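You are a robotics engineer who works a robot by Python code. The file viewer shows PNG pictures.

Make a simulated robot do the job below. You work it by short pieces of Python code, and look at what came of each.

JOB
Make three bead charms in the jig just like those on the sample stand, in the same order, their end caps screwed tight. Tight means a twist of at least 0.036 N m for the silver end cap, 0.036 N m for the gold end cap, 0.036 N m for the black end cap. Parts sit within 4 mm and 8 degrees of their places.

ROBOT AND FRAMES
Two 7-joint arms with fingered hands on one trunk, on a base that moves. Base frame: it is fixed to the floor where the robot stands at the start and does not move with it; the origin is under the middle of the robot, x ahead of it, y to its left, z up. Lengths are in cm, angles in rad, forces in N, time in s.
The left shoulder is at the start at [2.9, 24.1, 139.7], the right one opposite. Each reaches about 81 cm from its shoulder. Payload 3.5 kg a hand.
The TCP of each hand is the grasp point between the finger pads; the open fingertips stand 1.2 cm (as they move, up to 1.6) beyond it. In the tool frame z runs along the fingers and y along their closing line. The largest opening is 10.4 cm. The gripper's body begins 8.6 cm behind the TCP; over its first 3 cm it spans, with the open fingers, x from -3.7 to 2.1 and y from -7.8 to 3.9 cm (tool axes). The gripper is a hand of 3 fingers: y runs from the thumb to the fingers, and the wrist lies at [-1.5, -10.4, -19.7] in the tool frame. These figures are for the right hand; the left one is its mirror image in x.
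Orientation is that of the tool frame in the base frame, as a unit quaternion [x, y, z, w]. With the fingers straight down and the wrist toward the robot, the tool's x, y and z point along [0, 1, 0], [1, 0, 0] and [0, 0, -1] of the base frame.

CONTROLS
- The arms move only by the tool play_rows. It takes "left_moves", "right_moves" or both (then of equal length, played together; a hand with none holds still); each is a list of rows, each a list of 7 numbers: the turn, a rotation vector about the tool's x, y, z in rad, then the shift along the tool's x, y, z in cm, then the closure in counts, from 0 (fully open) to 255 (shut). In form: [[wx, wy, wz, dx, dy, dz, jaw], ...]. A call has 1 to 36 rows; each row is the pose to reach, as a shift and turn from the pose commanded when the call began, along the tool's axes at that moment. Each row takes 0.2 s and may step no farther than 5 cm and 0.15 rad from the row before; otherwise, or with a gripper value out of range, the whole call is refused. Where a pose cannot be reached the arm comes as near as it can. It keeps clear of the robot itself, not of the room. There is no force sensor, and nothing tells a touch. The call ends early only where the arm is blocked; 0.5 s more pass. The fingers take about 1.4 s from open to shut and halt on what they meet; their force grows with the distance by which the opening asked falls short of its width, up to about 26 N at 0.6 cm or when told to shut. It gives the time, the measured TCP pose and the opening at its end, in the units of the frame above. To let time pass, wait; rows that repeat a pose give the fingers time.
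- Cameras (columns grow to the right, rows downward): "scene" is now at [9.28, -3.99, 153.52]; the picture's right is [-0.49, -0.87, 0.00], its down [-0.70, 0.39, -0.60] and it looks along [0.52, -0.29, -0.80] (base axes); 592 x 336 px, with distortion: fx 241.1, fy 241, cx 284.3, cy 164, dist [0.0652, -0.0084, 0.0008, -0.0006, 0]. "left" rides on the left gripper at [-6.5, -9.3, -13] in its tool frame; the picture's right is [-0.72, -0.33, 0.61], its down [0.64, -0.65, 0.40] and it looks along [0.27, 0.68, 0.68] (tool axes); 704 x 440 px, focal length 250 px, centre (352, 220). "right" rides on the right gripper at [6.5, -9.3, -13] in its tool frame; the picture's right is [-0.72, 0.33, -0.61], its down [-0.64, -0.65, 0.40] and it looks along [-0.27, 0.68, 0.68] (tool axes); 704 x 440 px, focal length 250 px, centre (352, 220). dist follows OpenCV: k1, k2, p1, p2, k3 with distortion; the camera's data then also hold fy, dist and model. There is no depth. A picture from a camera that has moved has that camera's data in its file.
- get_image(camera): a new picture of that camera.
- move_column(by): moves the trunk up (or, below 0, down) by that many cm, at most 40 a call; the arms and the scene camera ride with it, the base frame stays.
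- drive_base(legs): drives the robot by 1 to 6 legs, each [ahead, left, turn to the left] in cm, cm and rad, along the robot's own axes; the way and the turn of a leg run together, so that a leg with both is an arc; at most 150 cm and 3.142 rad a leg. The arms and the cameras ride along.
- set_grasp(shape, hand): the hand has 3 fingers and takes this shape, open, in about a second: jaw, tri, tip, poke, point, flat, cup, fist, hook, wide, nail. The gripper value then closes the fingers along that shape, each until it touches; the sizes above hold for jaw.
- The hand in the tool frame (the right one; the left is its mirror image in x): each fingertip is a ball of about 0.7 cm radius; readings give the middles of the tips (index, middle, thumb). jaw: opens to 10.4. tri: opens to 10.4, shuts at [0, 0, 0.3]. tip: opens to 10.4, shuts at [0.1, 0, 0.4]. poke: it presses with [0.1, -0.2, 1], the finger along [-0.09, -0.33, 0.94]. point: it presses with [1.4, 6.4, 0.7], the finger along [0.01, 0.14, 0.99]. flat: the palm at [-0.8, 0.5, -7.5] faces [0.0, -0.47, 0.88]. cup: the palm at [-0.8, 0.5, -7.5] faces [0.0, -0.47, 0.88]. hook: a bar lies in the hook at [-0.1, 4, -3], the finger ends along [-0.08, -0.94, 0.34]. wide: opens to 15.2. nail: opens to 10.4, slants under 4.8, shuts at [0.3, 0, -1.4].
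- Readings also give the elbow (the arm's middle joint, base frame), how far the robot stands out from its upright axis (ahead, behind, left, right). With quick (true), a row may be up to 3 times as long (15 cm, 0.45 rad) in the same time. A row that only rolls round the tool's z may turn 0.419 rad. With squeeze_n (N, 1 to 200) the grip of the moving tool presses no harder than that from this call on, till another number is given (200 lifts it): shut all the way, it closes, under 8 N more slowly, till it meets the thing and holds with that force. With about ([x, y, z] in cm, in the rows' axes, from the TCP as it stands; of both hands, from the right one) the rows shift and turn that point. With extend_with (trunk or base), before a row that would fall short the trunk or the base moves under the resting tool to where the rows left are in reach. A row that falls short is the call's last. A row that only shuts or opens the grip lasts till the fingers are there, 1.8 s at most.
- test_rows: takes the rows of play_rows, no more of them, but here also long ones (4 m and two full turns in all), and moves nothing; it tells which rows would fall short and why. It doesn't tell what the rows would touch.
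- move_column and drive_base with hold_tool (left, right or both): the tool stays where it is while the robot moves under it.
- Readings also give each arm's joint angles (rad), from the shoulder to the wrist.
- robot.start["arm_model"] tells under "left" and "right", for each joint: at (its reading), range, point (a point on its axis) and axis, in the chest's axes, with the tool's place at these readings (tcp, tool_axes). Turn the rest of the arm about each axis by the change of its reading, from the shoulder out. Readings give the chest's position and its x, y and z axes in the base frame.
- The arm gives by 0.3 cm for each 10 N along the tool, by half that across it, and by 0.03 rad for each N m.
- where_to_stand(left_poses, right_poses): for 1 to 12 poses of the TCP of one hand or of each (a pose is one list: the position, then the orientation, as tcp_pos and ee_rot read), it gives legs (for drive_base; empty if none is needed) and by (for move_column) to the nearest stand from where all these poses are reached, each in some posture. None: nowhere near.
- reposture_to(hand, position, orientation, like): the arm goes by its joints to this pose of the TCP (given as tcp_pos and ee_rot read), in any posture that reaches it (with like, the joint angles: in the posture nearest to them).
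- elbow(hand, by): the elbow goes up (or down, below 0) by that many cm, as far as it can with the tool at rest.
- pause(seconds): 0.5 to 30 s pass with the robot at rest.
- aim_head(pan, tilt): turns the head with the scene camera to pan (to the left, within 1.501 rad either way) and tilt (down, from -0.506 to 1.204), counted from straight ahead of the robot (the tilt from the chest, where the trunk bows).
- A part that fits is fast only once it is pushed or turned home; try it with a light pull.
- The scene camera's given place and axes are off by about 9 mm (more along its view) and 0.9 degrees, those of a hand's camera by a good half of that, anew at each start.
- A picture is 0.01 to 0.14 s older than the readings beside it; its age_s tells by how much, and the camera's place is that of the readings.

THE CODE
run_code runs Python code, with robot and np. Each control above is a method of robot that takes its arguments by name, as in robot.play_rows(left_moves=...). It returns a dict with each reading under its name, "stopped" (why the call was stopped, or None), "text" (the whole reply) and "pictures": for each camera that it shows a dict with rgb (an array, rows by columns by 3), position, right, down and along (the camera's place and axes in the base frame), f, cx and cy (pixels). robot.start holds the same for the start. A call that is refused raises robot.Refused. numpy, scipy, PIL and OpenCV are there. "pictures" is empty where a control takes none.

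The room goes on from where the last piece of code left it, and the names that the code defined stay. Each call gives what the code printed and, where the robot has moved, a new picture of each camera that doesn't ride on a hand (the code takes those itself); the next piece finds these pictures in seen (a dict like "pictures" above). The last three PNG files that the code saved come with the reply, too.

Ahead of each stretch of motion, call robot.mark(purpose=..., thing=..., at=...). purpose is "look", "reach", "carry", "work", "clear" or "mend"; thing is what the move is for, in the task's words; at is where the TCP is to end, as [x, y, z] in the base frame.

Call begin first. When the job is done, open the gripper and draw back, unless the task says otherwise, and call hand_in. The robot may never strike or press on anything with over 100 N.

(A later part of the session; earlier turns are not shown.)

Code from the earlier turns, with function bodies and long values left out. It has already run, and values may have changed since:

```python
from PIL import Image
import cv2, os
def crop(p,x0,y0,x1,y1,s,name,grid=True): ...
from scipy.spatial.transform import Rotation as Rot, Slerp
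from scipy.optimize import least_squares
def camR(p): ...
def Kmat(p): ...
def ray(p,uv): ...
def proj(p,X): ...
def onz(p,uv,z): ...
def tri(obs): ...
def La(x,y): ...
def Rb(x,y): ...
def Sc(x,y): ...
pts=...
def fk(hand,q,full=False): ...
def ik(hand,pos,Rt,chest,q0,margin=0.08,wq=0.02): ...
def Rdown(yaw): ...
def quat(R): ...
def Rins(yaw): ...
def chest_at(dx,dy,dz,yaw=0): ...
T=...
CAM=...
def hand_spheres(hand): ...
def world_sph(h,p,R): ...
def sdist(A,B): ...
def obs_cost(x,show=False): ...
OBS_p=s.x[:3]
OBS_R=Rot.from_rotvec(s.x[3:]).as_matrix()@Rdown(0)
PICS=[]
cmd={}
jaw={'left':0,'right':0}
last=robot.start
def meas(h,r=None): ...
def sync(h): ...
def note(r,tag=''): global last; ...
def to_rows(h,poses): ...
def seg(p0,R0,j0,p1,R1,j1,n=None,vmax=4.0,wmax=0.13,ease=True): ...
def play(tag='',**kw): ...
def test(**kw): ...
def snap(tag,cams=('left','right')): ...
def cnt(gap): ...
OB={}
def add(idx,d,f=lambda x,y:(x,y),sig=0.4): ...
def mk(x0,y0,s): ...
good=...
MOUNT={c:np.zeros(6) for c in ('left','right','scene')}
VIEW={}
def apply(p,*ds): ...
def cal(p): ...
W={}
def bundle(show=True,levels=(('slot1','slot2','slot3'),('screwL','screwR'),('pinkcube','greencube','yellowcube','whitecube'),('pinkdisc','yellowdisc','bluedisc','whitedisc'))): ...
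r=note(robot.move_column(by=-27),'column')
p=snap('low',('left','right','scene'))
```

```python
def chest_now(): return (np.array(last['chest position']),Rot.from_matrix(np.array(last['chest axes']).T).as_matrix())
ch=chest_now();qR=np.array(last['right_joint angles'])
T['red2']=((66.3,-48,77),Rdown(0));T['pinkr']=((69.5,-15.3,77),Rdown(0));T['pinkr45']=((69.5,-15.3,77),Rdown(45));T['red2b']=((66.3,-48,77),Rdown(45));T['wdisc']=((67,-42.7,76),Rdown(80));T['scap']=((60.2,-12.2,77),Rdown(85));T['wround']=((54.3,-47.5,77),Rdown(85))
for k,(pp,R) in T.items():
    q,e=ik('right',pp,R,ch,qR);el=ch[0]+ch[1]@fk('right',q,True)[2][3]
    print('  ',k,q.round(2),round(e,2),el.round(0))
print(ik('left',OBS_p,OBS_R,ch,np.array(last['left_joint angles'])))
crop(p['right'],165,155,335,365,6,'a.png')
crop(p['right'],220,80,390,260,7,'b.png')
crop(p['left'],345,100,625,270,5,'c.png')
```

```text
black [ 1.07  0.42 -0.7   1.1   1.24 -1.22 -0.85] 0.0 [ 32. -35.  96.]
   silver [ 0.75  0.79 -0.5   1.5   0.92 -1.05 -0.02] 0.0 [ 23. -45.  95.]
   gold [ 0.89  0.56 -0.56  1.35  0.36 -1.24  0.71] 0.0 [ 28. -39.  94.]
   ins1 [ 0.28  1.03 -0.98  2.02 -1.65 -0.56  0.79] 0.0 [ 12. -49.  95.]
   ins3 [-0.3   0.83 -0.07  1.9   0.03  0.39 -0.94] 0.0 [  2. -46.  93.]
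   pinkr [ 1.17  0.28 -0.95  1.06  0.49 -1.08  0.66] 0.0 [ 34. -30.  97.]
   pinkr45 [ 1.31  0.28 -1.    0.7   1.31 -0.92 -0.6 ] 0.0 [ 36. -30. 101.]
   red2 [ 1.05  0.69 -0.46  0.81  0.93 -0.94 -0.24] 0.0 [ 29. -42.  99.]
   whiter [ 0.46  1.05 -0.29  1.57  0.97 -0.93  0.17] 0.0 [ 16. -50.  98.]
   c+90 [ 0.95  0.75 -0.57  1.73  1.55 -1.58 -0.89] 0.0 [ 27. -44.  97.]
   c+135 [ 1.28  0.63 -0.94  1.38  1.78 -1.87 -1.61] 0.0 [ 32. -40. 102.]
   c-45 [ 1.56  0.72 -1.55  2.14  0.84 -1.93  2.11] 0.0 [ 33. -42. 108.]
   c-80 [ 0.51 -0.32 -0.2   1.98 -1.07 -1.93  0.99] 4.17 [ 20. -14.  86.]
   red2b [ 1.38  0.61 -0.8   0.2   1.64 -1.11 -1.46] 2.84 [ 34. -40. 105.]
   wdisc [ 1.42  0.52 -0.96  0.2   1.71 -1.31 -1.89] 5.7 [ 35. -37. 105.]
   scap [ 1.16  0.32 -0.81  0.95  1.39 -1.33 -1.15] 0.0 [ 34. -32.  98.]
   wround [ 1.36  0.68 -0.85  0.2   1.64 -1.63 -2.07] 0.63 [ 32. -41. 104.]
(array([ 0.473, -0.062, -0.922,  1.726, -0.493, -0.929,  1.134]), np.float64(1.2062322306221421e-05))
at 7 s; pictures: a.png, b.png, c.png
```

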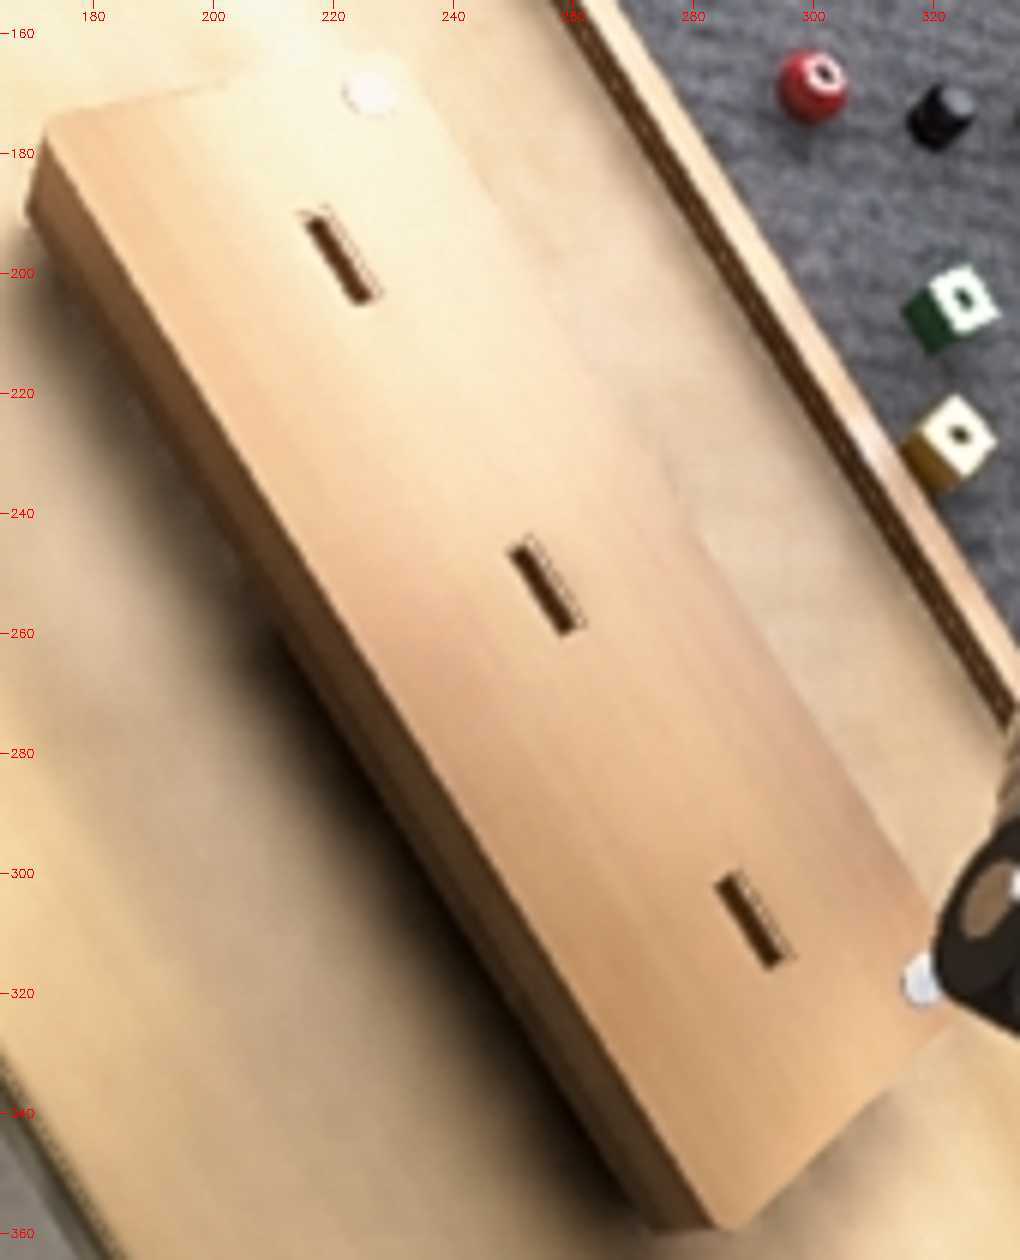

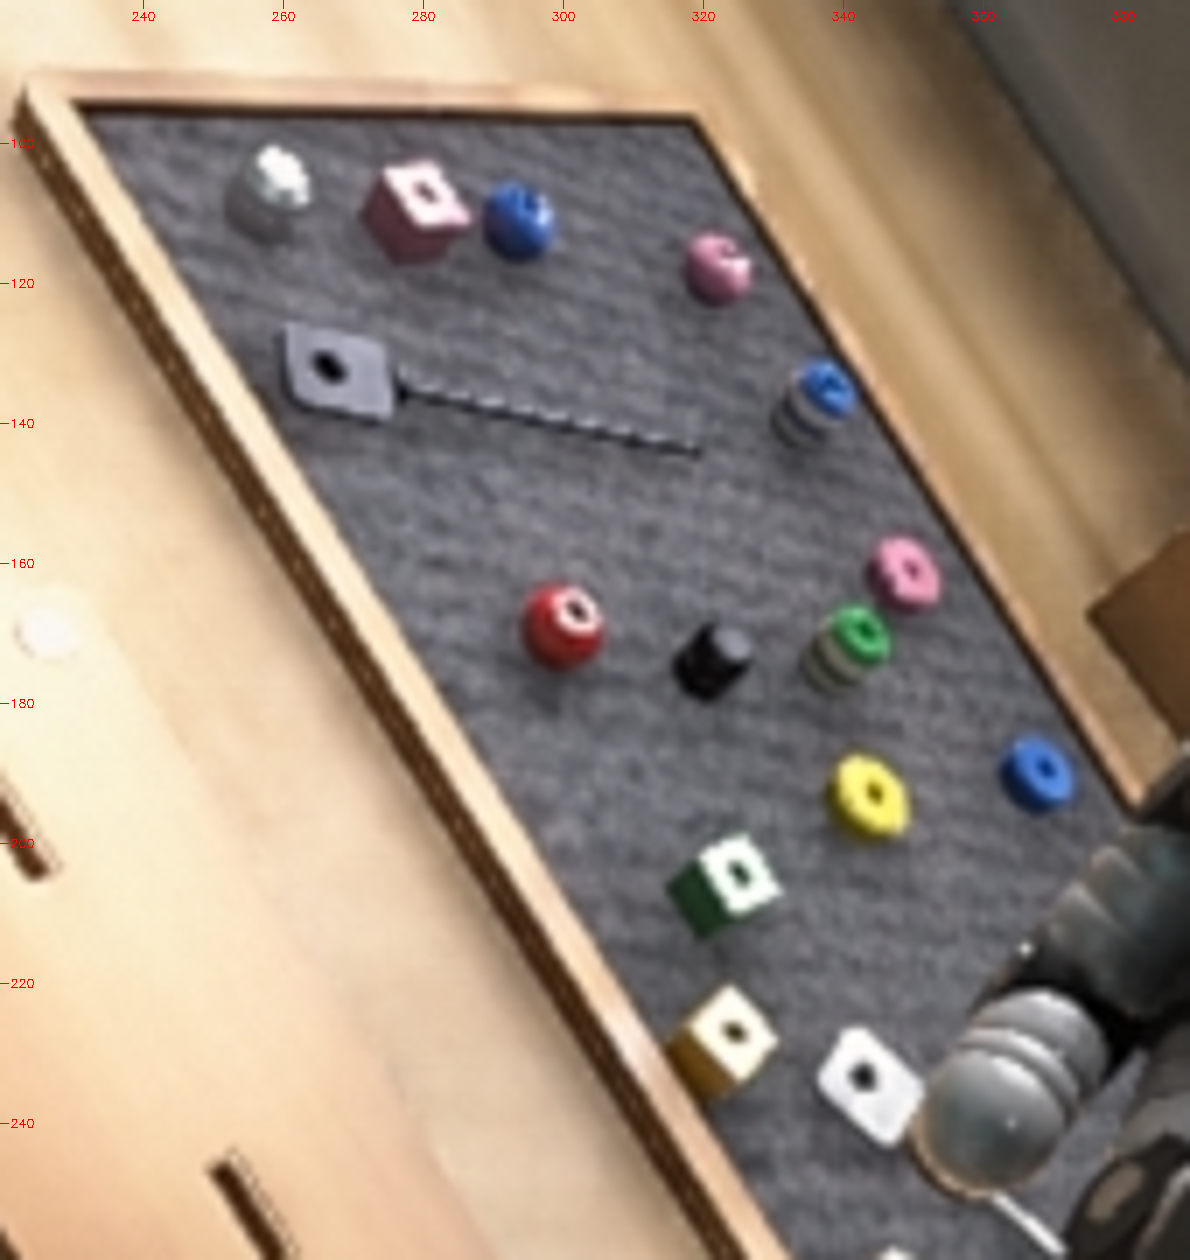

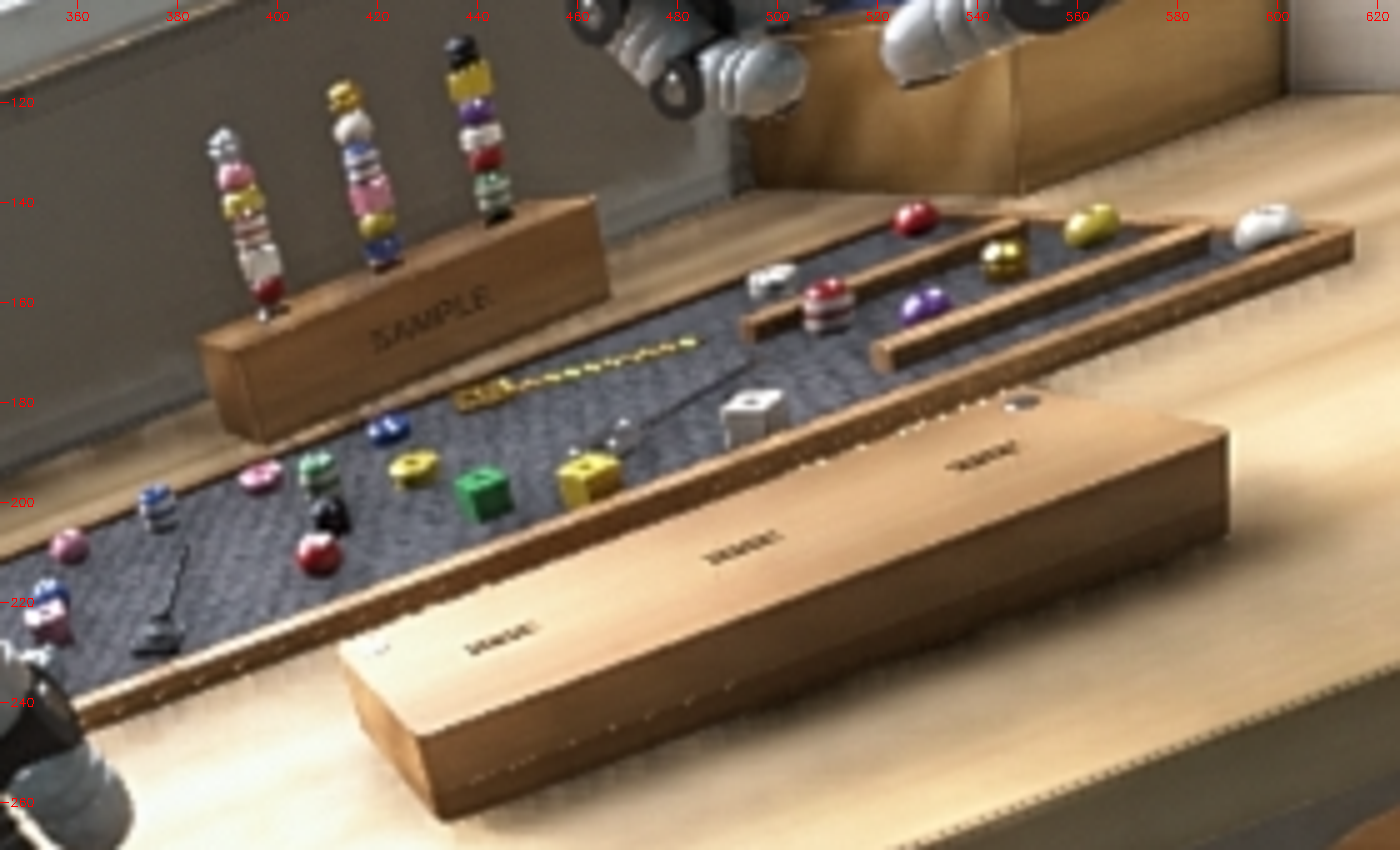

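```python
print([(q['idx'],q['cam'],q['tag']) for q in PICS])
add(6,dict(slot1=(342,257),slot2=(546,587),slot3=(754,920),screwL=(370,96)),mk(165,155,6))
add(6,dict(pinkcube=(426,192),greencube=(739,873),yellowcube=(735,1032),pinkdisc=(910,569),yellowdisc=(875,793),bluedisc=(1045,768),blackeye=(330,367),silvereye=(864,1076),blacktip=(703,453)),mk(220,80,7))
add(5,dict(slot1=(500,638),slot2=(742,548),slot3=(985,458),screwL=(376,649),screwR=(1022,402),yellowcube=(589,463),whitecube=(754,401),greencube=(484,475),yellowdisc=(415,464),bluedisc=(389,425),blacktip=(186,545),goldtip=(701,342),silvertip=(757,362)),mk(345,100,5))
# body centres
cen=['redround1','redround2','blueround','pinkround','purpleround','yellowround','whiteround','bluestripe','greenstripe','redstripe','silvercap','blackcap','goldcap']
for k in cen:
    a,b,c=pts[k];add(1,{k:a},sig=0.7);add(2,{k:b},sig=0.7)
add(3,dict(redround1=(456,772),redround2=(1017,315),blueround=(171,747),pinkround=(171,642),purpleround=(1040,528),yellowround=(1197,420),whiteround=(1369,508),bluestripe=(259,604),greenstripe=(434,617),redstripe=(939,479),silvercap=(190,883),blackcap=(456,695),goldcap=(1114,454)),mk(370,210,6),0.6)
add(4,dict(redround1=(556,420),blueround=(561,165),pinkround=(695,159),purpleround=(909,932),yellowround=(1059,1076),whiteround=(956,1210),bluestripe=(750,238),greenstripe=(745,398),redstripe=(962,848),silvercap=(400,193),blackcap=(655,423),goldcap=(1014,1003)),mk(140,175,6),0.6)
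add(6,dict(redround1=(564,627),blueround=(519,222),pinkround=(717,268),bluestripe=(814,404),greenstripe=(846,649),silvercap=(268,196),blackcap=(714,661)),mk(220,80,7),0.5)
add(5,dict(redround1=(319,554),redround2=(915,218),pinkround=(69,546),yellowround=(1092,226),bluestripe=(157,508),redstripe=(828,306),goldcap=(1005,260)),mk(345,100,5),0.6)
# tray top corners and divider ends
add(1,dict(d1a=(762,324),d1b=(1043,113),d2a=(900,388),d2b=(1229,152),trFL=(203,958),trFR=(1383,138)),La,0.8)
add(2,dict(d1a=(1043,730),d1b=(1226,920),d2a=(944,815),d2b=(1143,1020),trFL=(118,120),trFR=(1130,1100)),Rb,0.8)
add(3,dict(d1a=(858,464),d1b=(1123,372),d2a=(1000,584),d2b=(1303,481),trFL=(143,1002),trFR=(1452,528)),mk(370,210,6),0.8)
add(4,dict(d1a=(975,775),d1b=(1118,1018),d2a=(830,892),d2b=(990,1157),trFL=(263,160),trFR=(940,1275)),mk(140,175,6),0.8)
add(1,dict(s1top=(197,246),s2top=(306,135),s3top=(422,15)),La,0.8);add(2,dict(s1top=(1124,148),s2top=(1242,266),s3top=(1351,382)),Rb,0.8)
add(5,dict(s1top=(223,143),s2top=(343,96),s3top=(460,50)),mk(345,100,5),0.6);add(3,dict(s1top=(308,184),s2top=(432,127),s3top=(547,73)),mk(370,210,6),0.6)
bundle()
def topview(i,z,x0=43,x1=74,y0=-52,y1=-7,s=30):
    q=cal(i);X,Y=np.meshgrid(x1-(np.arange(int((x1-x0)*s))+.5)/s,y1-(np.arange(int((y1-y0)*s))+.5)/s,indexing='ij')
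    uv=proj(q,np.c_[X.ravel(),Y.ravel(),np.full(X.size,z)]).astype(np.float32).reshape(*X.shape,2)
    a=cv2.remap(q['rgb'],uv[...,0],uv[...,1],cv2.INTER_CUBIC)
    st_=2 if s<60 else 1
    for x in range(int(np.ceil(x0/st_))*st_,int(x1)+1,st_): cv2.putText(a,str(x),(8,int((x1-x)*s)+4),0,0.4,(255,0,0),1);cv2.line(a,(0,int((x1-x)*s)),(6,int((x1-x)*s)),(255,0,0))
    for y in range(int(np.ceil(y0/st_))*st_,int(np.floor(y1))+1,st_): cv2.putText(a,str(y),(int((y1-y)*s)-14,18),0,0.4,(255,0,0),1);cv2.line(a,(int((y1-y)*s),0),(int((y1-y)*s),6),(255,0,0))
    return a
Image.fromarray(topview(4,76.8)).save('a.png');Image.fromarray(topview(1,76.8)).save('b.png')
```

```text
[(0, 'scene', 'start'), (1, 'left', 'start'), (2, 'right', 'start'), (3, 'left', 'pre'), (4, 'right', 'pre'), (5, 'left', 'low'), (6, 'right', 'low'), (7, 'scene', 'low')]
cost 101.7624646469011 326
left [-0.196 -0.312 -0.333] [ 0.076 -5.902 -9.259] +- [0.219 0.171 0.19 ] [3.246 2.995 2.707]
right [0.274 0.036 0.007] [-4.978  4.096  5.809] +- [0.203 0.23  0.182] [3.081 3.034 2.916]
scene [ 0.307 -0.07   0.672] [-3.044  9.1   -2.905] +- [0.488 0.462 0.407] [5.341 5.715 5.063]
view 0 scene [ 0.005 -0.001  0.01 ] [-0.12   0.333 -0.115]
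view 1 left [-0.026 -0.039  0.031] [-0.517 -1.024 -2.186]
view 2 right [ 0.015  0.048 -0.052] [-0.893 -0.568 -0.111]
view 3 left [0.022 0.034 0.004] [-0.176 -0.186  1.303]
view 4 right [0.024 0.006 0.023] [ 0.099  0.66  -0.042]
view 5 left [-0.006 -0.01  -0.054] [ 0.708  0.596 -0.136]
view 6 right [-0.026 -0.053  0.027] [0.262 0.344 0.746]
slot1 [ 49.281 -21.278  77.373] [0.23  0.222 0.206] [(1, 0.2), (2, 0.2), (0, 0.4), (3, 0.2), (4, 0.3), (6, 0.2), (5, 0.5)]
slot2 [ 48.753 -26.741  77.37 ] [0.233 0.224 0.206] [(1, 0.3), (2, 0.1), (0, 0.2), (3, 0.2), (4, 0.2), (6, 0.2), (5, 0.2)]
slot3 [ 48.212 -32.225  77.37 ] [0.238 0.23  0.206] [(1, 0.1), (2, 0.0), (0, 0.2), (3, 0.3), (4, 0.4), (6, 0.3), (5, 0.4)]
screwL [ 51.184 -19.154  77.389] [0.231 0.225 0.208] [(1, 0.6), (2, 0.3), (0, 0.1), (3, 0.4), (4, 0.1), (6, 0.2), (5, 0.5)]
screwR [ 49.7   -34.681  77.404] [0.243 0.235 0.209] [(1, 0.1), (2, 0.2), (0, 0.1), (3, 0.1), (4, 0.3), (5, 0.3)]
pinkcube [ 62.881 -13.312  76.946] [0.251 0.247 0.22 ] [(1, 0.3), (2, 0.3), (0, 0.1), (3, 0.3), (4, 0.1), (6, 0.2)]
greencube [ 59.151 -26.473  76.953] [0.251 0.239 0.22 ] [(1, 0.1), (2, 0.2), (0, 0.2), (3, 0.2), (4, 0.2), (6, 0.2), (5, 0.7)]
yellowcube [ 57.001 -28.533  76.949] [0.247 0.237 0.219] [(1, 0.3), (2, 0.2), (0, 0.2), (3, 0.1), (4, 0.1), (6, 0.1), (5, 0.3)]
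whitecube [ 56.662 -33.496  76.944] [0.252 0.242 0.22 ] [(1, 0.2), (2, 0.2), (0, 0.1), (3, 0.1), (4, 0.1), (5, 0.3)]
pinkdisc [ 68.782 -23.04   76.484] [0.271 0.255 0.234] [(1, 0.1), (2, 0.2), (0, 0.3), (3, 0.1), (4, 0.0), (6, 0.1)]
yellowdisc [ 63.641 -26.512  76.485] [0.259 0.246 0.233] [(1, 0.0), (2, 0.3), (0, 0.1), (3, 0.1), (4, 0.2), (6, 0.2), (5, 0.4)]
bluedisc [ 68.442 -28.002  76.483] [0.275 0.256 0.234] [(1, 0.1), (2, 0.2), (0, 0.3), (3, 0.3), (4, 0.3), (6, 0.3), (5, 0.4)]
whitedisc [ 67.364 -43.07   76.486] [0.295 0.279 0.234] [(1, 0.0), (2, 0.1), (0, 0.2), (3, 0.2)]
blackeye [ 59.055 -15.782  76.343] [0.248 0.24  0.237] [(1, 0.5), (2, 0.1), (0, 0.1), (3, 0.3), (4, 0.3), (6, 0.1)]
silvereye [ 59.268 -30.468  76.347] [0.263 0.243 0.241] [(1, 0.2), (2, 0.3), (3, 0.2), (4, 0.2), (6, 0.2)]
goldeye [ 67.997 -31.162  76.308] [0.29  0.26  0.263] [(1, 0.3), (2, 0.3), (0, 0.7), (3, 0.1), (4, 0.2)]
blacktip [ 66.131 -19.011  75.956] [0.267 0.249 0.238] [(1, 0.2), (2, 0.2), (0, 0.3), (3, 0.3), (4, 0.2), (6, 0.2), (5, 0.2)]
silvertip [ 61.841 -37.935  75.777] [0.275 0.259 0.243] [(1, 0.8), (2, 0.6), (3, 0.7), (4, 0.4), (5, 1.1)]
goldtip [ 65.372 -38.52   75.838] [0.283 0.264 0.249] [(1, 0.4), (2, 0.2), (3, 0.2), (4, 0.7), (5, 0.3)]
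redround1 [ 59.791 -21.313  76.43 ] [0.26  0.24  0.235] [(1, 0.4), (2, 0.3), (3, 0.0), (4, 0.2), (6, 0.2), (5, 0.2)]
redround2 [ 66.859 -48.625  76.58 ] [0.341 0.321 0.287] [(1, 0.3), (2, 0.3), (3, 0.1), (5, 0.1)]
blueround [ 65.189 -13.805  76.446] [0.282 0.257 0.265] [(1, 0.2), (2, 0.1), (3, 0.1), (4, 0.0), (6, 0.2)]
pinkround [ 69.556 -15.581  76.456] [0.293 0.26  0.254] [(1, 0.5), (2, 0.2), (3, 0.1), (4, 0.2), (6, 0.1), (5, 0.0)]
purpleround [ 58.794 -41.089  76.547] [0.293 0.274 0.287] [(1, 0.0), (2, 0.2), (3, 0.1), (4, 0.1)]
yellowround [ 59.84  -48.094  76.515] [0.29  0.286 0.26 ] [(1, 0.3), (2, 0.1), (3, 0.3), (4, 0.1), (5, 0.2)]
whiteround [ 54.878 -48.032  76.534] [0.29  0.292 0.284] [(1, 0.3), (2, 0.2), (3, 0.2), (4, 0.1)]
bluestripe [ 69.334 -19.064  76.601] [0.295 0.257 0.254] [(1, 0.5), (2, 0.4), (3, 0.1), (4, 0.1), (6, 0.2), (5, 0.1)]
greenstripe [ 65.348 -23.896  76.665] [0.296 0.251 0.272] [(1, 0.5), (2, 0.6), (3, 0.1), (4, 0.1), (6, 0.3)]
redstripe [ 61.819 -40.437  76.709] [0.288 0.271 0.257] [(1, 0.2), (2, 0.7), (3, 0.1), (4, 0.3), (5, 0.3)]
silvercap [ 60.366 -12.451  76.269] [0.264 0.251 0.257] [(1, 1.0), (2, 0.5), (3, 0.1), (4, 0.5), (6, 0.2)]
blackcap [ 62.453 -22.918  76.288] [0.282 0.246 0.265] [(1, 0.3), (2, 0.1), (3, 0.1), (4, 0.3), (6, 0.0)]
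goldcap [ 60.134 -45.266  76.444] [0.287 0.279 0.257] [(1, 0.1), (2, 0.3), (3, 0.1), (4, 0.2), (5, 0.0)]
d1a [ 63.636 -39.037  76.768] [0.331 0.286 0.324] [(1, 0.3), (2, 0.2), (3, 0.2), (4, 0.6)]
d1b [ 62.678 -48.368  76.599] [0.343 0.327 0.337] [(1, 0.5), (2, 0.5), (3, 0.4), (4, 0.6)]
d2a [ 57.597 -38.424  76.549] [0.299 0.273 0.307] [(1, 0.5), (2, 0.3), (3, 0.4), (4, 0.5)]
d2b [ 56.508 -47.79   76.566] [0.311 0.312 0.313] [(1, 0.0), (2, 0.5), (3, 0.3), (4, 0.5)]
trFL [57.668 -9.888 76.061] [0.276 0.26  0.309] [(1, 1.1), (2, 0.1), (3, 0.9), (4, 0.2)]
trFR [ 53.428 -48.796  76.538] [0.299 0.311 0.306] [(1, 0.3), (2, 0.5), (3, 0.5), (4, 0.5)]
s1top [ 77.541 -28.15   87.149] [0.373 0.279 0.254] [(1, 0.4), (2, 0.5), (5, 0.3), (3, 0.4)]
s2top [ 77.711 -33.615  87.153] [0.378 0.289 0.257] [(1, 0.3), (2, 0.2), (5, 0.3), (3, 0.3)]
s3top [ 77.964 -39.078  87.118] [0.389 0.304 0.265] [(1, 0.4), (2, 0.5), (5, 0.3), (3, 0.2)]
at 7 s; pictures: a.png, b.png
```

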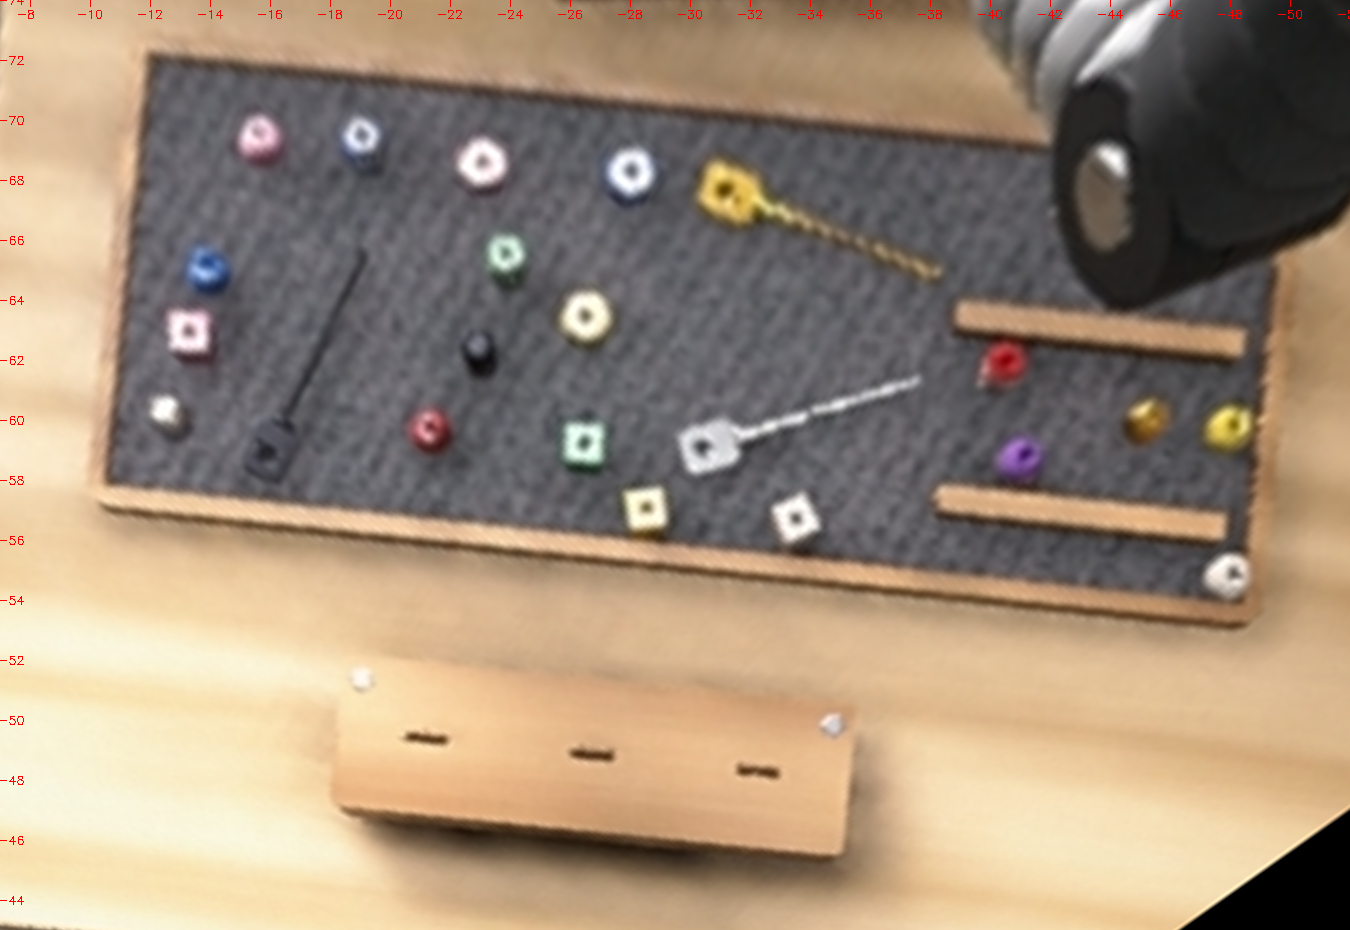

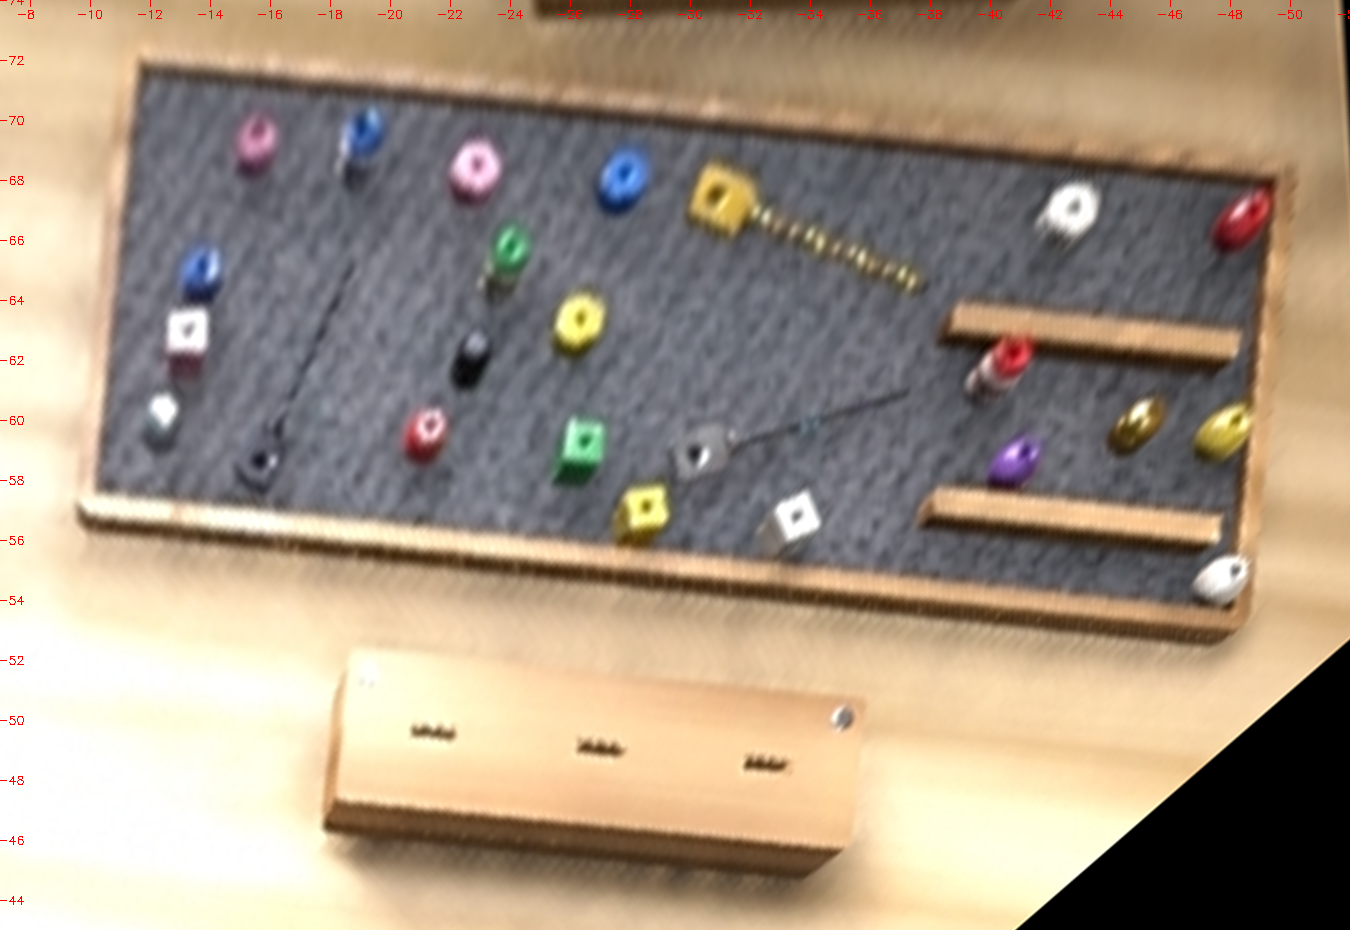

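```python
T={'black':((62.5,-17.4,75.2),Rdown(65)),'silver':((60.3,-33.7,75.2),Rdown(19)),'gold':((66.8,-34.3,75.2),Rdown(-20)),'ins1':((49.3,-21.3,80),Rins(-5.6)),'ins3':((48.2,-32.2,80),Rins(-5.6)),
'pinkr':((69.6,-15.6,76),Rdown(45)),'bstripe':((69.3,-19,76.5),Rdown(70)),'red2':((66.9,-48.6,76),Rdown(-6)),'wdisc':((67.4,-43.1,76),Rdown(68)),'wround':((54.9,-48,76.5),Rdown(84)),'rstripe':((61.8,-40.4,76.5),Rdown(84)),'wcube':((56.7,-33.5,76),Rdown(105)),'scap':((60.4,-12.4,76),Rdown(84)),
'thr1':((49.3,-21.3,87),Rdown(35)),'thr3':((48.2,-32.2,87),Rdown(35)),'c1+130':((49.3,-21.3,86),Rdown(130)),'c3+130':((48.2,-32.2,86),Rdown(130)),'c3-10':((48.2,-32.2,86),Rdown(-10))}
for d in [(9,-9)]:
    c2=(ch[0]+[d[0],d[1],0],ch[1])
    for k,(pp,R) in T.items():
        q,e=ik('right',pp,R,c2,np.array([0,0.6,-0.3,1.5,0.5,-0.5,0.]));el=c2[0]+c2[1]@fk('right',q,True)[2][3]
        print('  ',k,q.round(2),round(e,2),el.round(0))
    q,e=ik('left',OBS_p,OBS_R,c2,np.array(last['left_joint angles']));print(q,e,c2[0]+c2[1]@fk('left',q,True)[2][3])
off=np.array([9,-9,0])
for k in ['ins1','ins3']:
    P=seg(*cmd['right'],200,np.array(T['silver'][0])-off+[0,0,8],T['silver'][1],200)
    P+=seg(P[-1][0],P[-1][1],200,np.array(T[k][0])-off+[0,0,4],T[k][1],200)
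    P+=seg(P[-1][0],P[-1][1],200,np.array(T[k][0])-off,T[k][1],200)
    test(right=P)
```

```text
black [ 0.79  0.35 -0.63  1.55  0.94 -1.28 -0.53] 0.0 [ 36. -42.  90.]
   silver [ 0.42  0.63 -0.34  1.93  0.59 -1.23  0.17] 0.0 [ 26. -50.  89.]
   gold [ 0.59  0.34 -0.37  1.72  0.03 -1.47  0.71] 0.0 [ 32. -42.  87.]
   ins1 [-0.39  0.35 -0.37  2.14 -0.44  0.12 -1.06] 0.0 [  4. -43.  87.]
   ins3 [-0.54  0.56 -0.08  2.12 -0.26  0.33 -0.99] 0.0 [  3. -49.  92.]
   pinkr [ 0.9   0.2  -0.64  1.33  0.7  -1.19 -0.23] 0.0 [ 39. -38.  91.]
   bstripe [ 1.01  0.26 -0.61  1.14  1.07 -1.29 -0.83] 0.0 [ 41. -39.  94.]
   red2 [ 0.55  0.68 -0.19  1.59  0.55 -1.19  0.28] 0.0 [ 29. -52.  91.]
   wdisc [ 0.95  0.62 -0.4   0.99  1.33 -1.43 -1.27] 0.0 [ 37. -50.  96.]
   wround [ 0.57  0.93 -0.27  1.4   1.6  -1.54 -1.43] 0.0 [ 27. -57.  96.]
   rstripe [ 0.95  0.83 -0.74  1.25  1.66 -1.37 -1.33] 0.0 [ 34. -54.  98.]
   wcube [ 0.83  0.7  -0.6   1.46  1.51 -1.6  -1.42] 0.0 [ 34. -51.  94.]
   scap [ 0.9   0.27 -0.75  1.46  1.1  -1.34 -0.76] 0.0 [ 39. -39.  91.]
   thr1 [ 0.56  0.42 -0.45  2.43  0.61 -1.82  0.28] 0.63 [ 30. -44.  87.]
   thr3 [ 0.65  1.3  -0.61  2.43  1.09 -1.07  0.42] 1.06 [ 24. -62. 105.]
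   c1+130 [ 0.93  0.45 -0.63  1.83  1.55 -1.93 -1.16] 0.0 [ 38. -45.  93.]
   c3+130 [ 0.9   0.82 -0.63  1.87  1.76 -1.85 -1.37] 0.0 [ 34. -54.  98.]
   c3-10 [ 0.67  0.78 -0.6   2.43  0.54 -1.93  1.09] 3.65 [ 30. -53.  94.]
[ 0.214  0.251 -0.945  2.19  -0.532 -0.999  1.136] 1.0581208880210364e-05 [20.155 20.224 82.823]
every row is in reach
right fingertips at the last pose, as now bent (base frame): [[39.0, -10.6, 79.6], [35.6, -12.2, 80.8], [38.6, -13.7, 79.7]]
every row is in reach
right fingertips at the last pose, as now bent (base frame): [[37.9, -21.5, 79.6], [34.5, -23.1, 80.8], [37.5, -24.6, 79.7]]
at 7 s; pictures: scene
```

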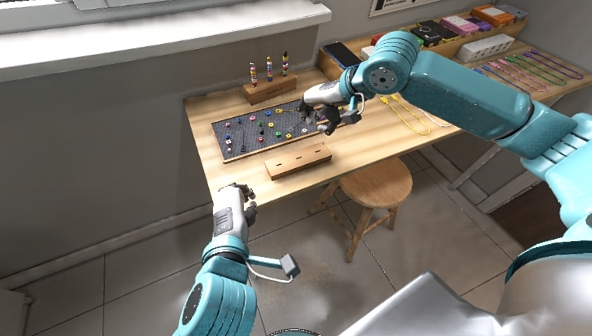

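```python
keys=['black','pinkr','bstripe','red2','wdisc','wround','rstripe','wcube','scap','thr1','thr3','c1+130','c3+130']
T['thr1']=((49.3,-21.3,89),Rdown(35));T['thr3']=((48.2,-32.2,89),Rdown(35));T['c2+20']=((48.7,-26.7,87),Rdown(20));keys.append('c2+20')
for d in [(3,-6),(3,-10),(3,-14),(5,-6),(5,-10),(5,-14),(7,-4),(7,-7)]:
    c2=(ch[0]+[d[0],d[1],0],ch[1]);out=[]
    for k in keys:
        q,e=ik('right',*T[k],c2,np.array([0.6,0.6,-0.3,1.5,0.8,-1.2,-0.3]),margin=0.1)
        out.append(f'{k}:{q[3]:.2f}/{q[5]:.2f}'+(f'!{e:.1f}' if e>0.01 else ''))
    print(d,' '.join(out))
```

```text
(3, -6) black:1.23/-1.21 pinkr:0.94/-1.05 bstripe:0.52/-1.22 red2:1.20/-1.11 wdisc:0.20/-1.33!1.3 wround:0.94/-1.66 rstripe:0.66/-1.57 wcube:1.03/-1.69 scap:1.13/-1.33 thr1:2.27/-1.74 thr3:2.25/-1.60 c1+130:1.54/-1.91 c3+130:1.55/-1.90 c2+20:2.34/-1.71
(3, -10) black:1.21/-1.16 pinkr:0.88/-0.98 bstripe:0.48/-1.18 red2:1.30/-1.16 wdisc:0.20/-1.31!0.3 wround:1.11/-1.57 rstripe:0.83/-1.55 wcube:1.10/-1.67 scap:1.07/-1.20 thr1:2.25/-1.73 thr3:2.29/-1.65 c1+130:1.52/-1.91 c3+130:1.58/-1.91 c2+20:2.34/-1.71
(3, -14) black:1.16/-1.11 pinkr:0.79/-0.93 bstripe:0.32/-1.11 red2:1.36/-1.21 wdisc:0.51/-1.39 wround:1.24/-1.53 rstripe:0.94/-1.57 wcube:1.14/-1.68 scap:0.99/-1.20 thr1:2.21/-1.72 thr3:2.31/-1.70 c1+130:1.48/-1.89 c3+130:1.60/-1.91 c2+20:2.31/-1.76
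(5, -6) black:1.35/-1.25 pinkr:1.10/-1.08 bstripe:0.81/-1.23 red2:1.32/-1.15 wdisc:0.20/-1.38!0.1 wround:1.08/-1.63 rstripe:0.87/-1.57 wcube:1.17/-1.67 scap:1.26/-1.35 thr1:2.34/-1.76 thr3:2.33/-1.59 c1+130:1.64/-1.91 c3+130:1.65/-1.88 c2+20:2.41/-1.76!0.0
(5, -10) black:1.33/-1.17 pinkr:1.05/-1.03 bstripe:0.78/-1.17 red2:1.41/-1.20 wdisc:0.63/-1.39 wround:1.23/-1.52 rstripe:1.00/-1.56 wcube:1.24/-1.70 scap:1.21/-1.22 thr1:2.32/-1.79 thr3:2.37/-1.66 c1+130:1.63/-1.91 c3+130:1.69/-1.91 c2+20:2.41/-1.78
(5, -14) black:1.29/-1.09 pinkr:0.98/-1.01 bstripe:0.72/-1.12 red2:1.47/-1.24 wdisc:0.79/-1.41 wround:1.35/-1.52 rstripe:1.10/-1.55 wcube:1.27/-1.67 scap:1.14/-1.22 thr1:2.28/-1.74 thr3:2.39/-1.71 c1+130:1.59/-1.91 c3+130:1.70/-1.91 c2+20:2.39/-1.81
(7, -4) black:1.47/-1.32 pinkr:1.25/-1.13 bstripe:1.00/-1.32 red2:1.38/-1.15 wdisc:0.52/-1.49 wround:1.11/-1.69 rstripe:0.96/-1.57 wcube:1.26/-1.68 scap:1.40/-1.41 thr1:2.41/-1.82!0.2 thr3:2.37/-1.59 c1+130:1.75/-1.91 c3+130:1.73/-1.91 c2+20:2.41/-1.91!1.3
(7, -7) black:1.46/-1.27 pinkr:1.23/-1.11 bstripe:1.00/-1.25 red2:1.45/-1.19 wdisc:0.72/-1.46 wround:1.23/-1.59 rstripe:1.07/-1.58 wcube:1.32/-1.67 scap:1.37/-1.32 thr1:2.41/-1.81!0.1 thr3:2.41/-1.59 c1+130:1.74/-1.91 c3+130:1.76/-1.90 c2+20:2.41/-1.91!1.5
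at 7 s; pictures: none, as the robot has not moved
```

```python
robot.mark(purpose='reach',thing='silver pin',at=[60.3,-33.7,78])
r=note(robot.drive_base(legs=[[4.5,-10,0]],hold_tool='both'),'drive');print(r['text'])
for h in CAM: sync(h)
p=snap('driven')
def overlay(q,names=None,s=2,box=None,extra=None):
    q=cal(q) if ('idx' in q and 'done' not in q) else q
    x0,y0,x1,y1=box or (0,0,q['rgb'].shape[1],q['rgb'].shape[0])
    a=np.array(Image.fromarray(q['rgb'][y0:y1,x0:x1]).resize(((x1-x0)*s,(y1-y0)*s),Image.BICUBIC))
    P=[W[k] for k in (names if names is not None else W)]+list(extra if extra is not None else [])
    for X in P:
        if (X-q['position'])@q['along']<1: continue
        u,v=proj(q,X);cv2.drawMarker(a,(int(round((u-x0+.5)*s-.5)),int(round((v-y0+.5)*s-.5))),(0,255,0),cv2.MARKER_CROSS,7,1)
    return a
Image.fromarray(overlay(p['right'],s=4,box=(150,70,450,400))).save('a.png')
Image.fromarray(overlay(p['left'],s=5,box=(345,100,625,270))).save('b.png')
```

```text
t: 8.0
left_tcp_pos: [41.19, -10.78, 81.17]
left_ee_rot: [0.711, 0.627, -0.002, 0.318]
left_finger_gap: 0.27
left_shape: jaw
left_fingertips: [[-0.63, 0.76, 0.35], [1.08, 0.86, 0.4], [-0.01, -0.88, 0.21]]
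left_joint angles: [0.211, 0.063, -1.035, 2.063, -0.665, -1.031, 1.136]
left_elbow: [11.42, 22.65, 82.16]
right_tcp_pos: [49.43, -31.5, 84.59]
right_ee_rot: [0.588, 0.809, -0.001, 0.0]
right_finger_gap: 1.74
right_shape: nail
right_fingertips: [[0.25, 1.63, -1.44], [-0.84, -0.38, -4.66], [0.1, -1.58, -1.46]]
right_joint angles: [0.511, 1.061, -0.344, 2.115, 0.935, -1.215, 0.36]
right_elbow: [16.85, -50.66, 98.52]
trunk travel left (down, up): [-22.3, 53.1]
robot x, y, heading: [0.1, -1.12, -0.005]
stands out: [54.7, 24.0, 30.9, 57.6]
chest position: [7.56, -0.87, 112.9]
chest axes: [[0.9803, 0.0, -0.1977], [-0.0001, 1.0, -0.0002], [0.1977, 0.0002, 0.9803]]
head pan, tilt: [-0.51, 0.929]
cut short: leg 1
at 8 s; pictures: scene, a.png, b.png
```

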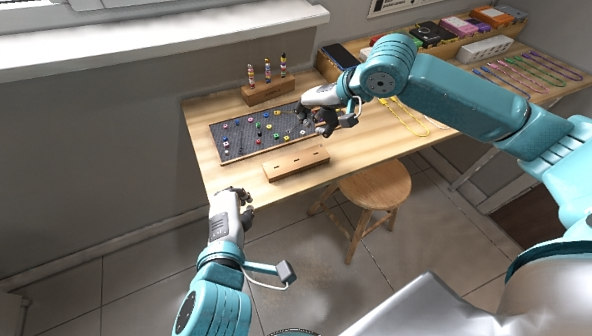

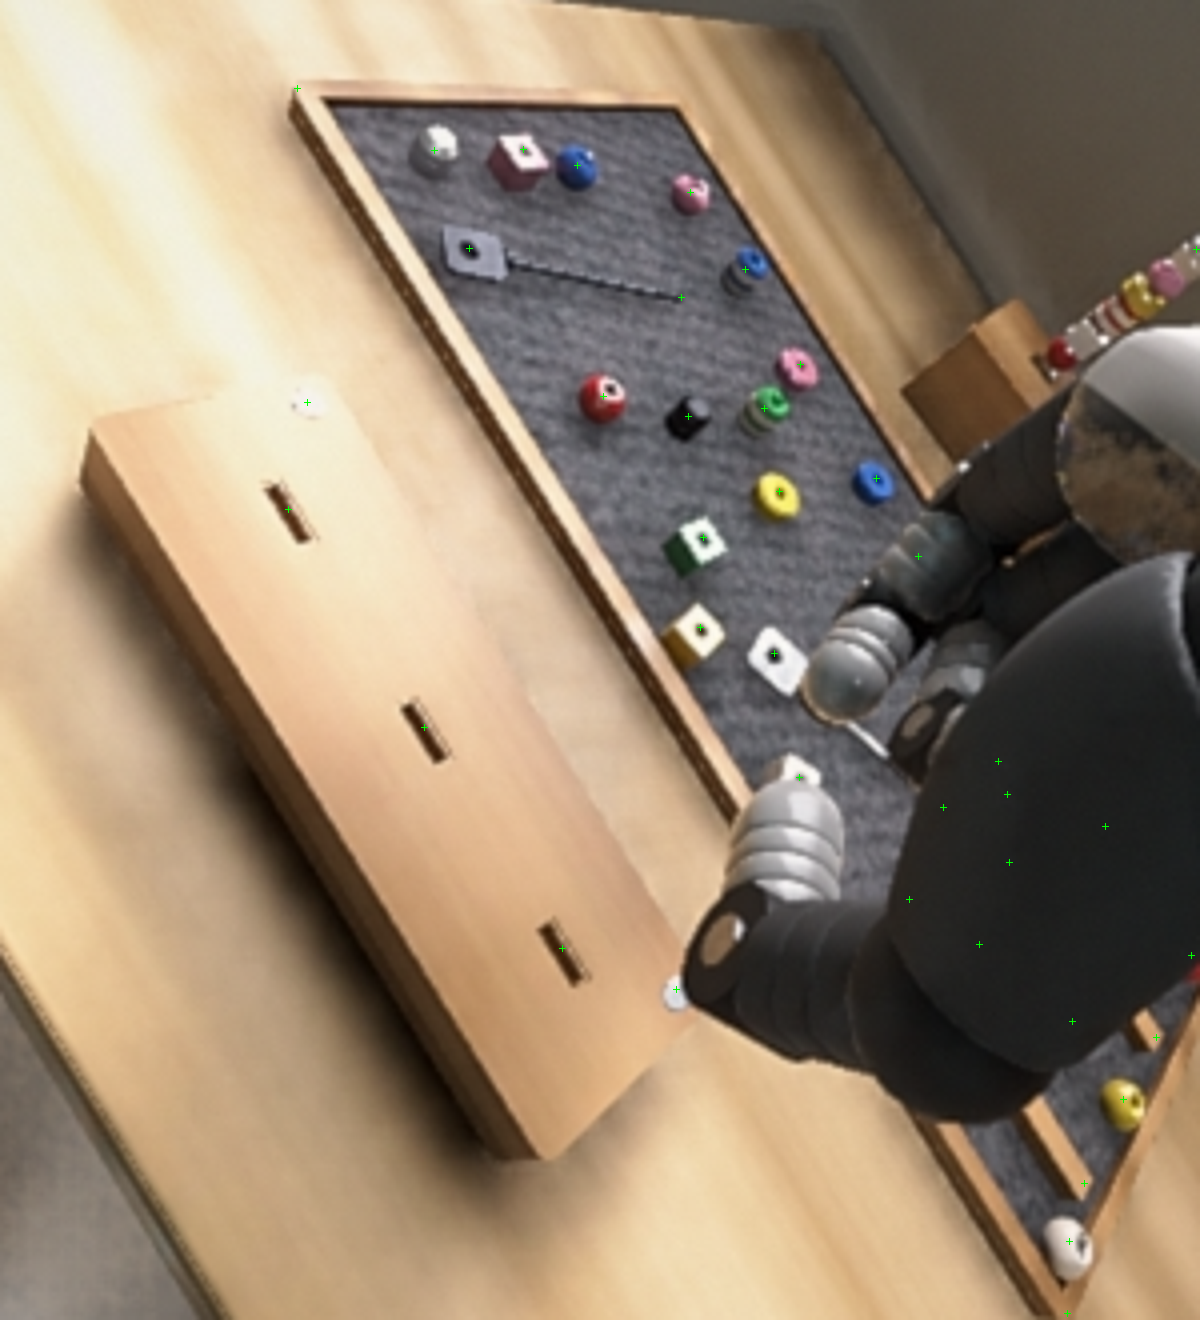

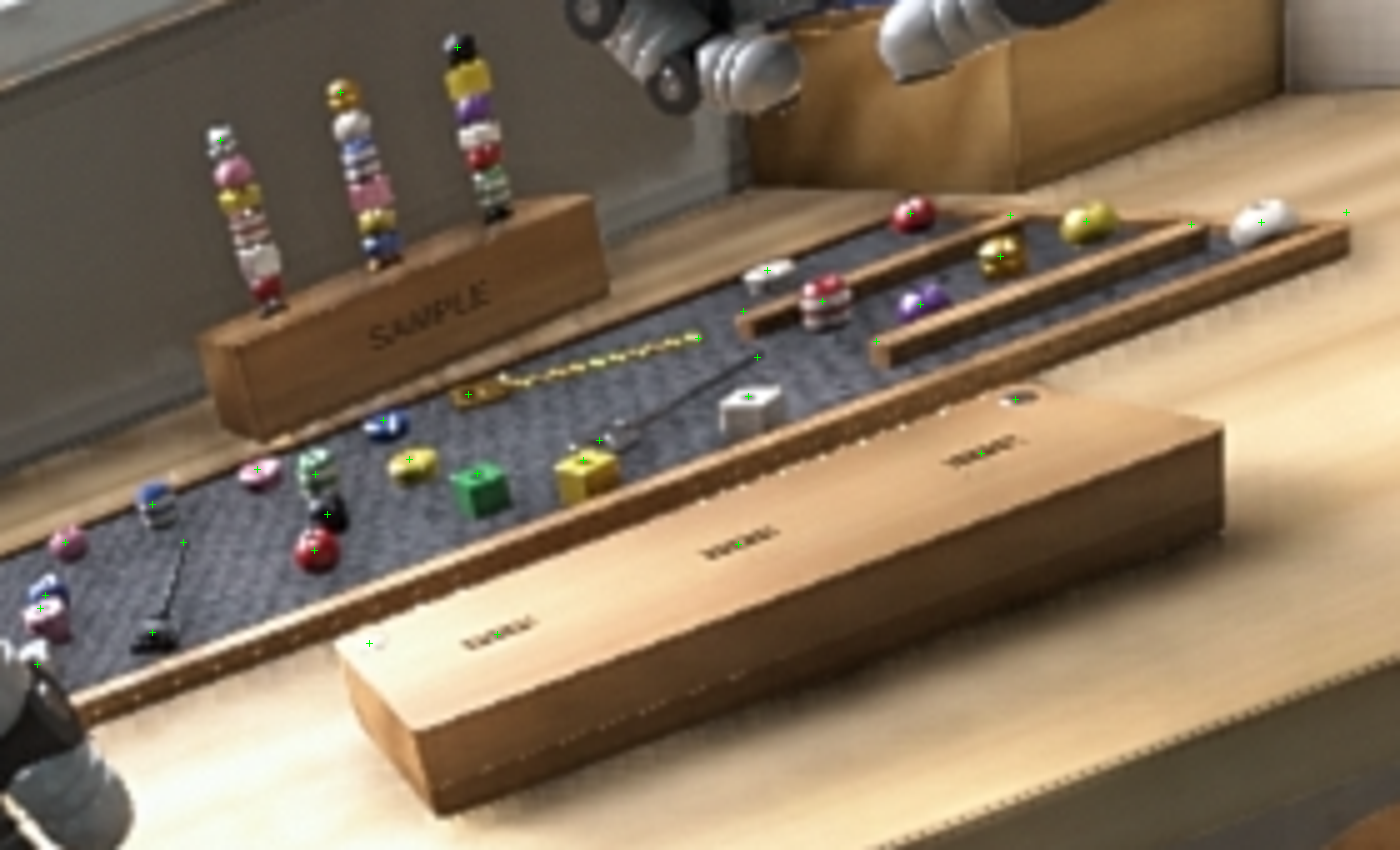

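```python
print(last['stopped'],[k for k in last])
off=np.array([4.2,-9,0])
print('left as is');test(left=seg(*cmd['left'],250,cmd['left'][0]-off,cmd['left'][1],250))
print('right as is');test(right=seg(*cmd['right'],jaw['right'],cmd['right'][0]-off,cmd['right'][1],jaw['right']))
P=seg(*cmd['left'],250,OBS_p,OBS_R,250);P+=seg(OBS_p,OBS_R,250,OBS_p-off,OBS_R,250)
print('left at observer');test(left=P)
```

```text
None ['stopped', 'text', 't', 'left_tcp_pos', 'left_ee_rot', 'left_finger_gap', 'left_shape', 'left_fingertips', 'left_joint angles', 'left_elbow', 'right_tcp_pos', 'right_ee_rot', 'right_finger_gap', 'right_shape', 'right_fingertips', 'right_joint angles', 'right_elbow', 'trunk travel left (down, up)', 'robot x, y, heading', 'stands out', 'chest position', 'chest axes', 'head pan, tilt', 'cut short', 'pictures']
left as is
left hand would fall short: row 2, 3, 4 (row 2: the arm would meet the robot's body; short by 3.0 cm and 0.0 rad; the last pose is in reach with the trunk moved by 5.0 cm; with extend_with the robot looks for a place from which the rows are in reach)
left fingertips at the last pose, as now bent (base frame): [[37.7, -2.5, 81.4], [38.1, -0.9, 80.7], [36.3, -1.9, 80.5]]
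right as is
every row is in reach
right fingertips at the last pose, as now bent (base frame): [[46.6, -21.7, 86.0], [45.1, -23.5, 89.3], [43.6, -22.8, 86.1]]
left at observer
every row is in reach
left fingertips at the last pose, as now bent (base frame): [[47.7, -4.4, 81.4], [48.0, -2.8, 80.7], [46.2, -3.8, 80.4]]
at 8 s; pictures: scene
```

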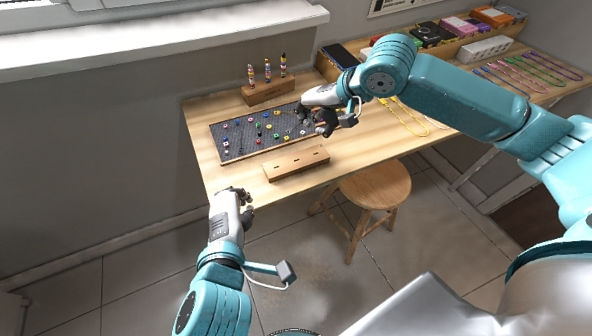

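```python
def pin_frame(n):
    e,t=W[n+'eye'],W[n+'tip'];u=(t-e)*[1,1,0];u/=np.linalg.norm(u)
    yaw=np.degrees(np.arctan2(-u[1],-u[0]))-90
    return e,u,(yaw+180)%360-180
e,u,yaw=pin_frame('silver');g=e+u*4.4;print(g,yaw)
R=Rdown(yaw);pg=np.array([g[0],g[1],80.])-R@np.array([0.2,0,0])
robot.mark(purpose='reach',thing='silver pin',at=list(map(float,pg)))
PL=seg(*cmd['left'],250,OBS_p,OBS_R,250,n=5)
PR=seg(*cmd['right'],jaw['right'],pg,R,cnt(1.25),n=5)
r=play('overpin',left=PL,right=PR)
r=note(robot.drive_base(legs=[[4.2,-9,0]],hold_tool='both'),'drive');print(r['text'])
p=snap('overpin')
Image.fromarray(overlay(p['right'],s=2)).save('a.png')
Image.fromarray(overlay(p['left'],s=2)).save('b.png')
```

```text
[ 60.701 -34.628  76.347] 19.00970149190138
overpin left t 9.5 pos [ 51.29 -12.75  81.04] err [ 0.141 -0.06  -0.086] roterr [-0.     0.002 -0.004] gap 0.27 q [0.496, -0.01, -0.956, 1.759, -0.469, -0.951, 1.176]
overpin right t 9.5 pos [ 60.69 -34.74  80.  ] err [-0.077  0.077  0.   ] roterr [-0.     0.003  0.002] gap 1.24 q [0.817, 0.794, -0.497, 1.508, 0.955, -1.124, -0.037]
t: 12.0
left_tcp_pos: [51.26, -12.83, 80.89]
left_ee_rot: [0.711, 0.627, -0.002, 0.318]
left_finger_gap: 0.27
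left_shape: jaw
left_fingertips: [[-0.63, 0.76, 0.35], [1.08, 0.86, 0.4], [-0.01, -0.88, 0.21]]
left_joint angles: [0.354, 0.281, -0.913, 2.101, -0.4, -0.972, 1.162]
left_elbow: [19.86, 20.13, 83.52]
right_tcp_pos: [60.61, -34.79, 79.77]
right_ee_rot: [0.582, 0.813, -0.001, 0.0]
right_finger_gap: 1.24
right_shape: nail
right_fingertips: [[0.3, 1.46, -1.26], [-0.84, -0.38, -4.66], [0.31, -1.41, -1.48]]
right_joint angles: [0.731, 0.737, -0.553, 1.817, 0.742, -1.232, 0.272]
right_elbow: [27.5, -52.98, 93.67]
trunk travel left (down, up): [-22.3, 53.1]
robot x, y, heading: [4.39, -10.1, -0.005]
stands out: [61.6, 24.0, 37.1, 50.9]
chest position: [11.45, -9.87, 112.85]
chest axes: [[0.9802, -0.0012, -0.1978], [0.0013, 1.0, 0.0001], [0.1978, -0.0004, 0.9802]]
head pan, tilt: [-0.511, 0.929]
at 12 s; pictures: scene, a.png, b.png
```

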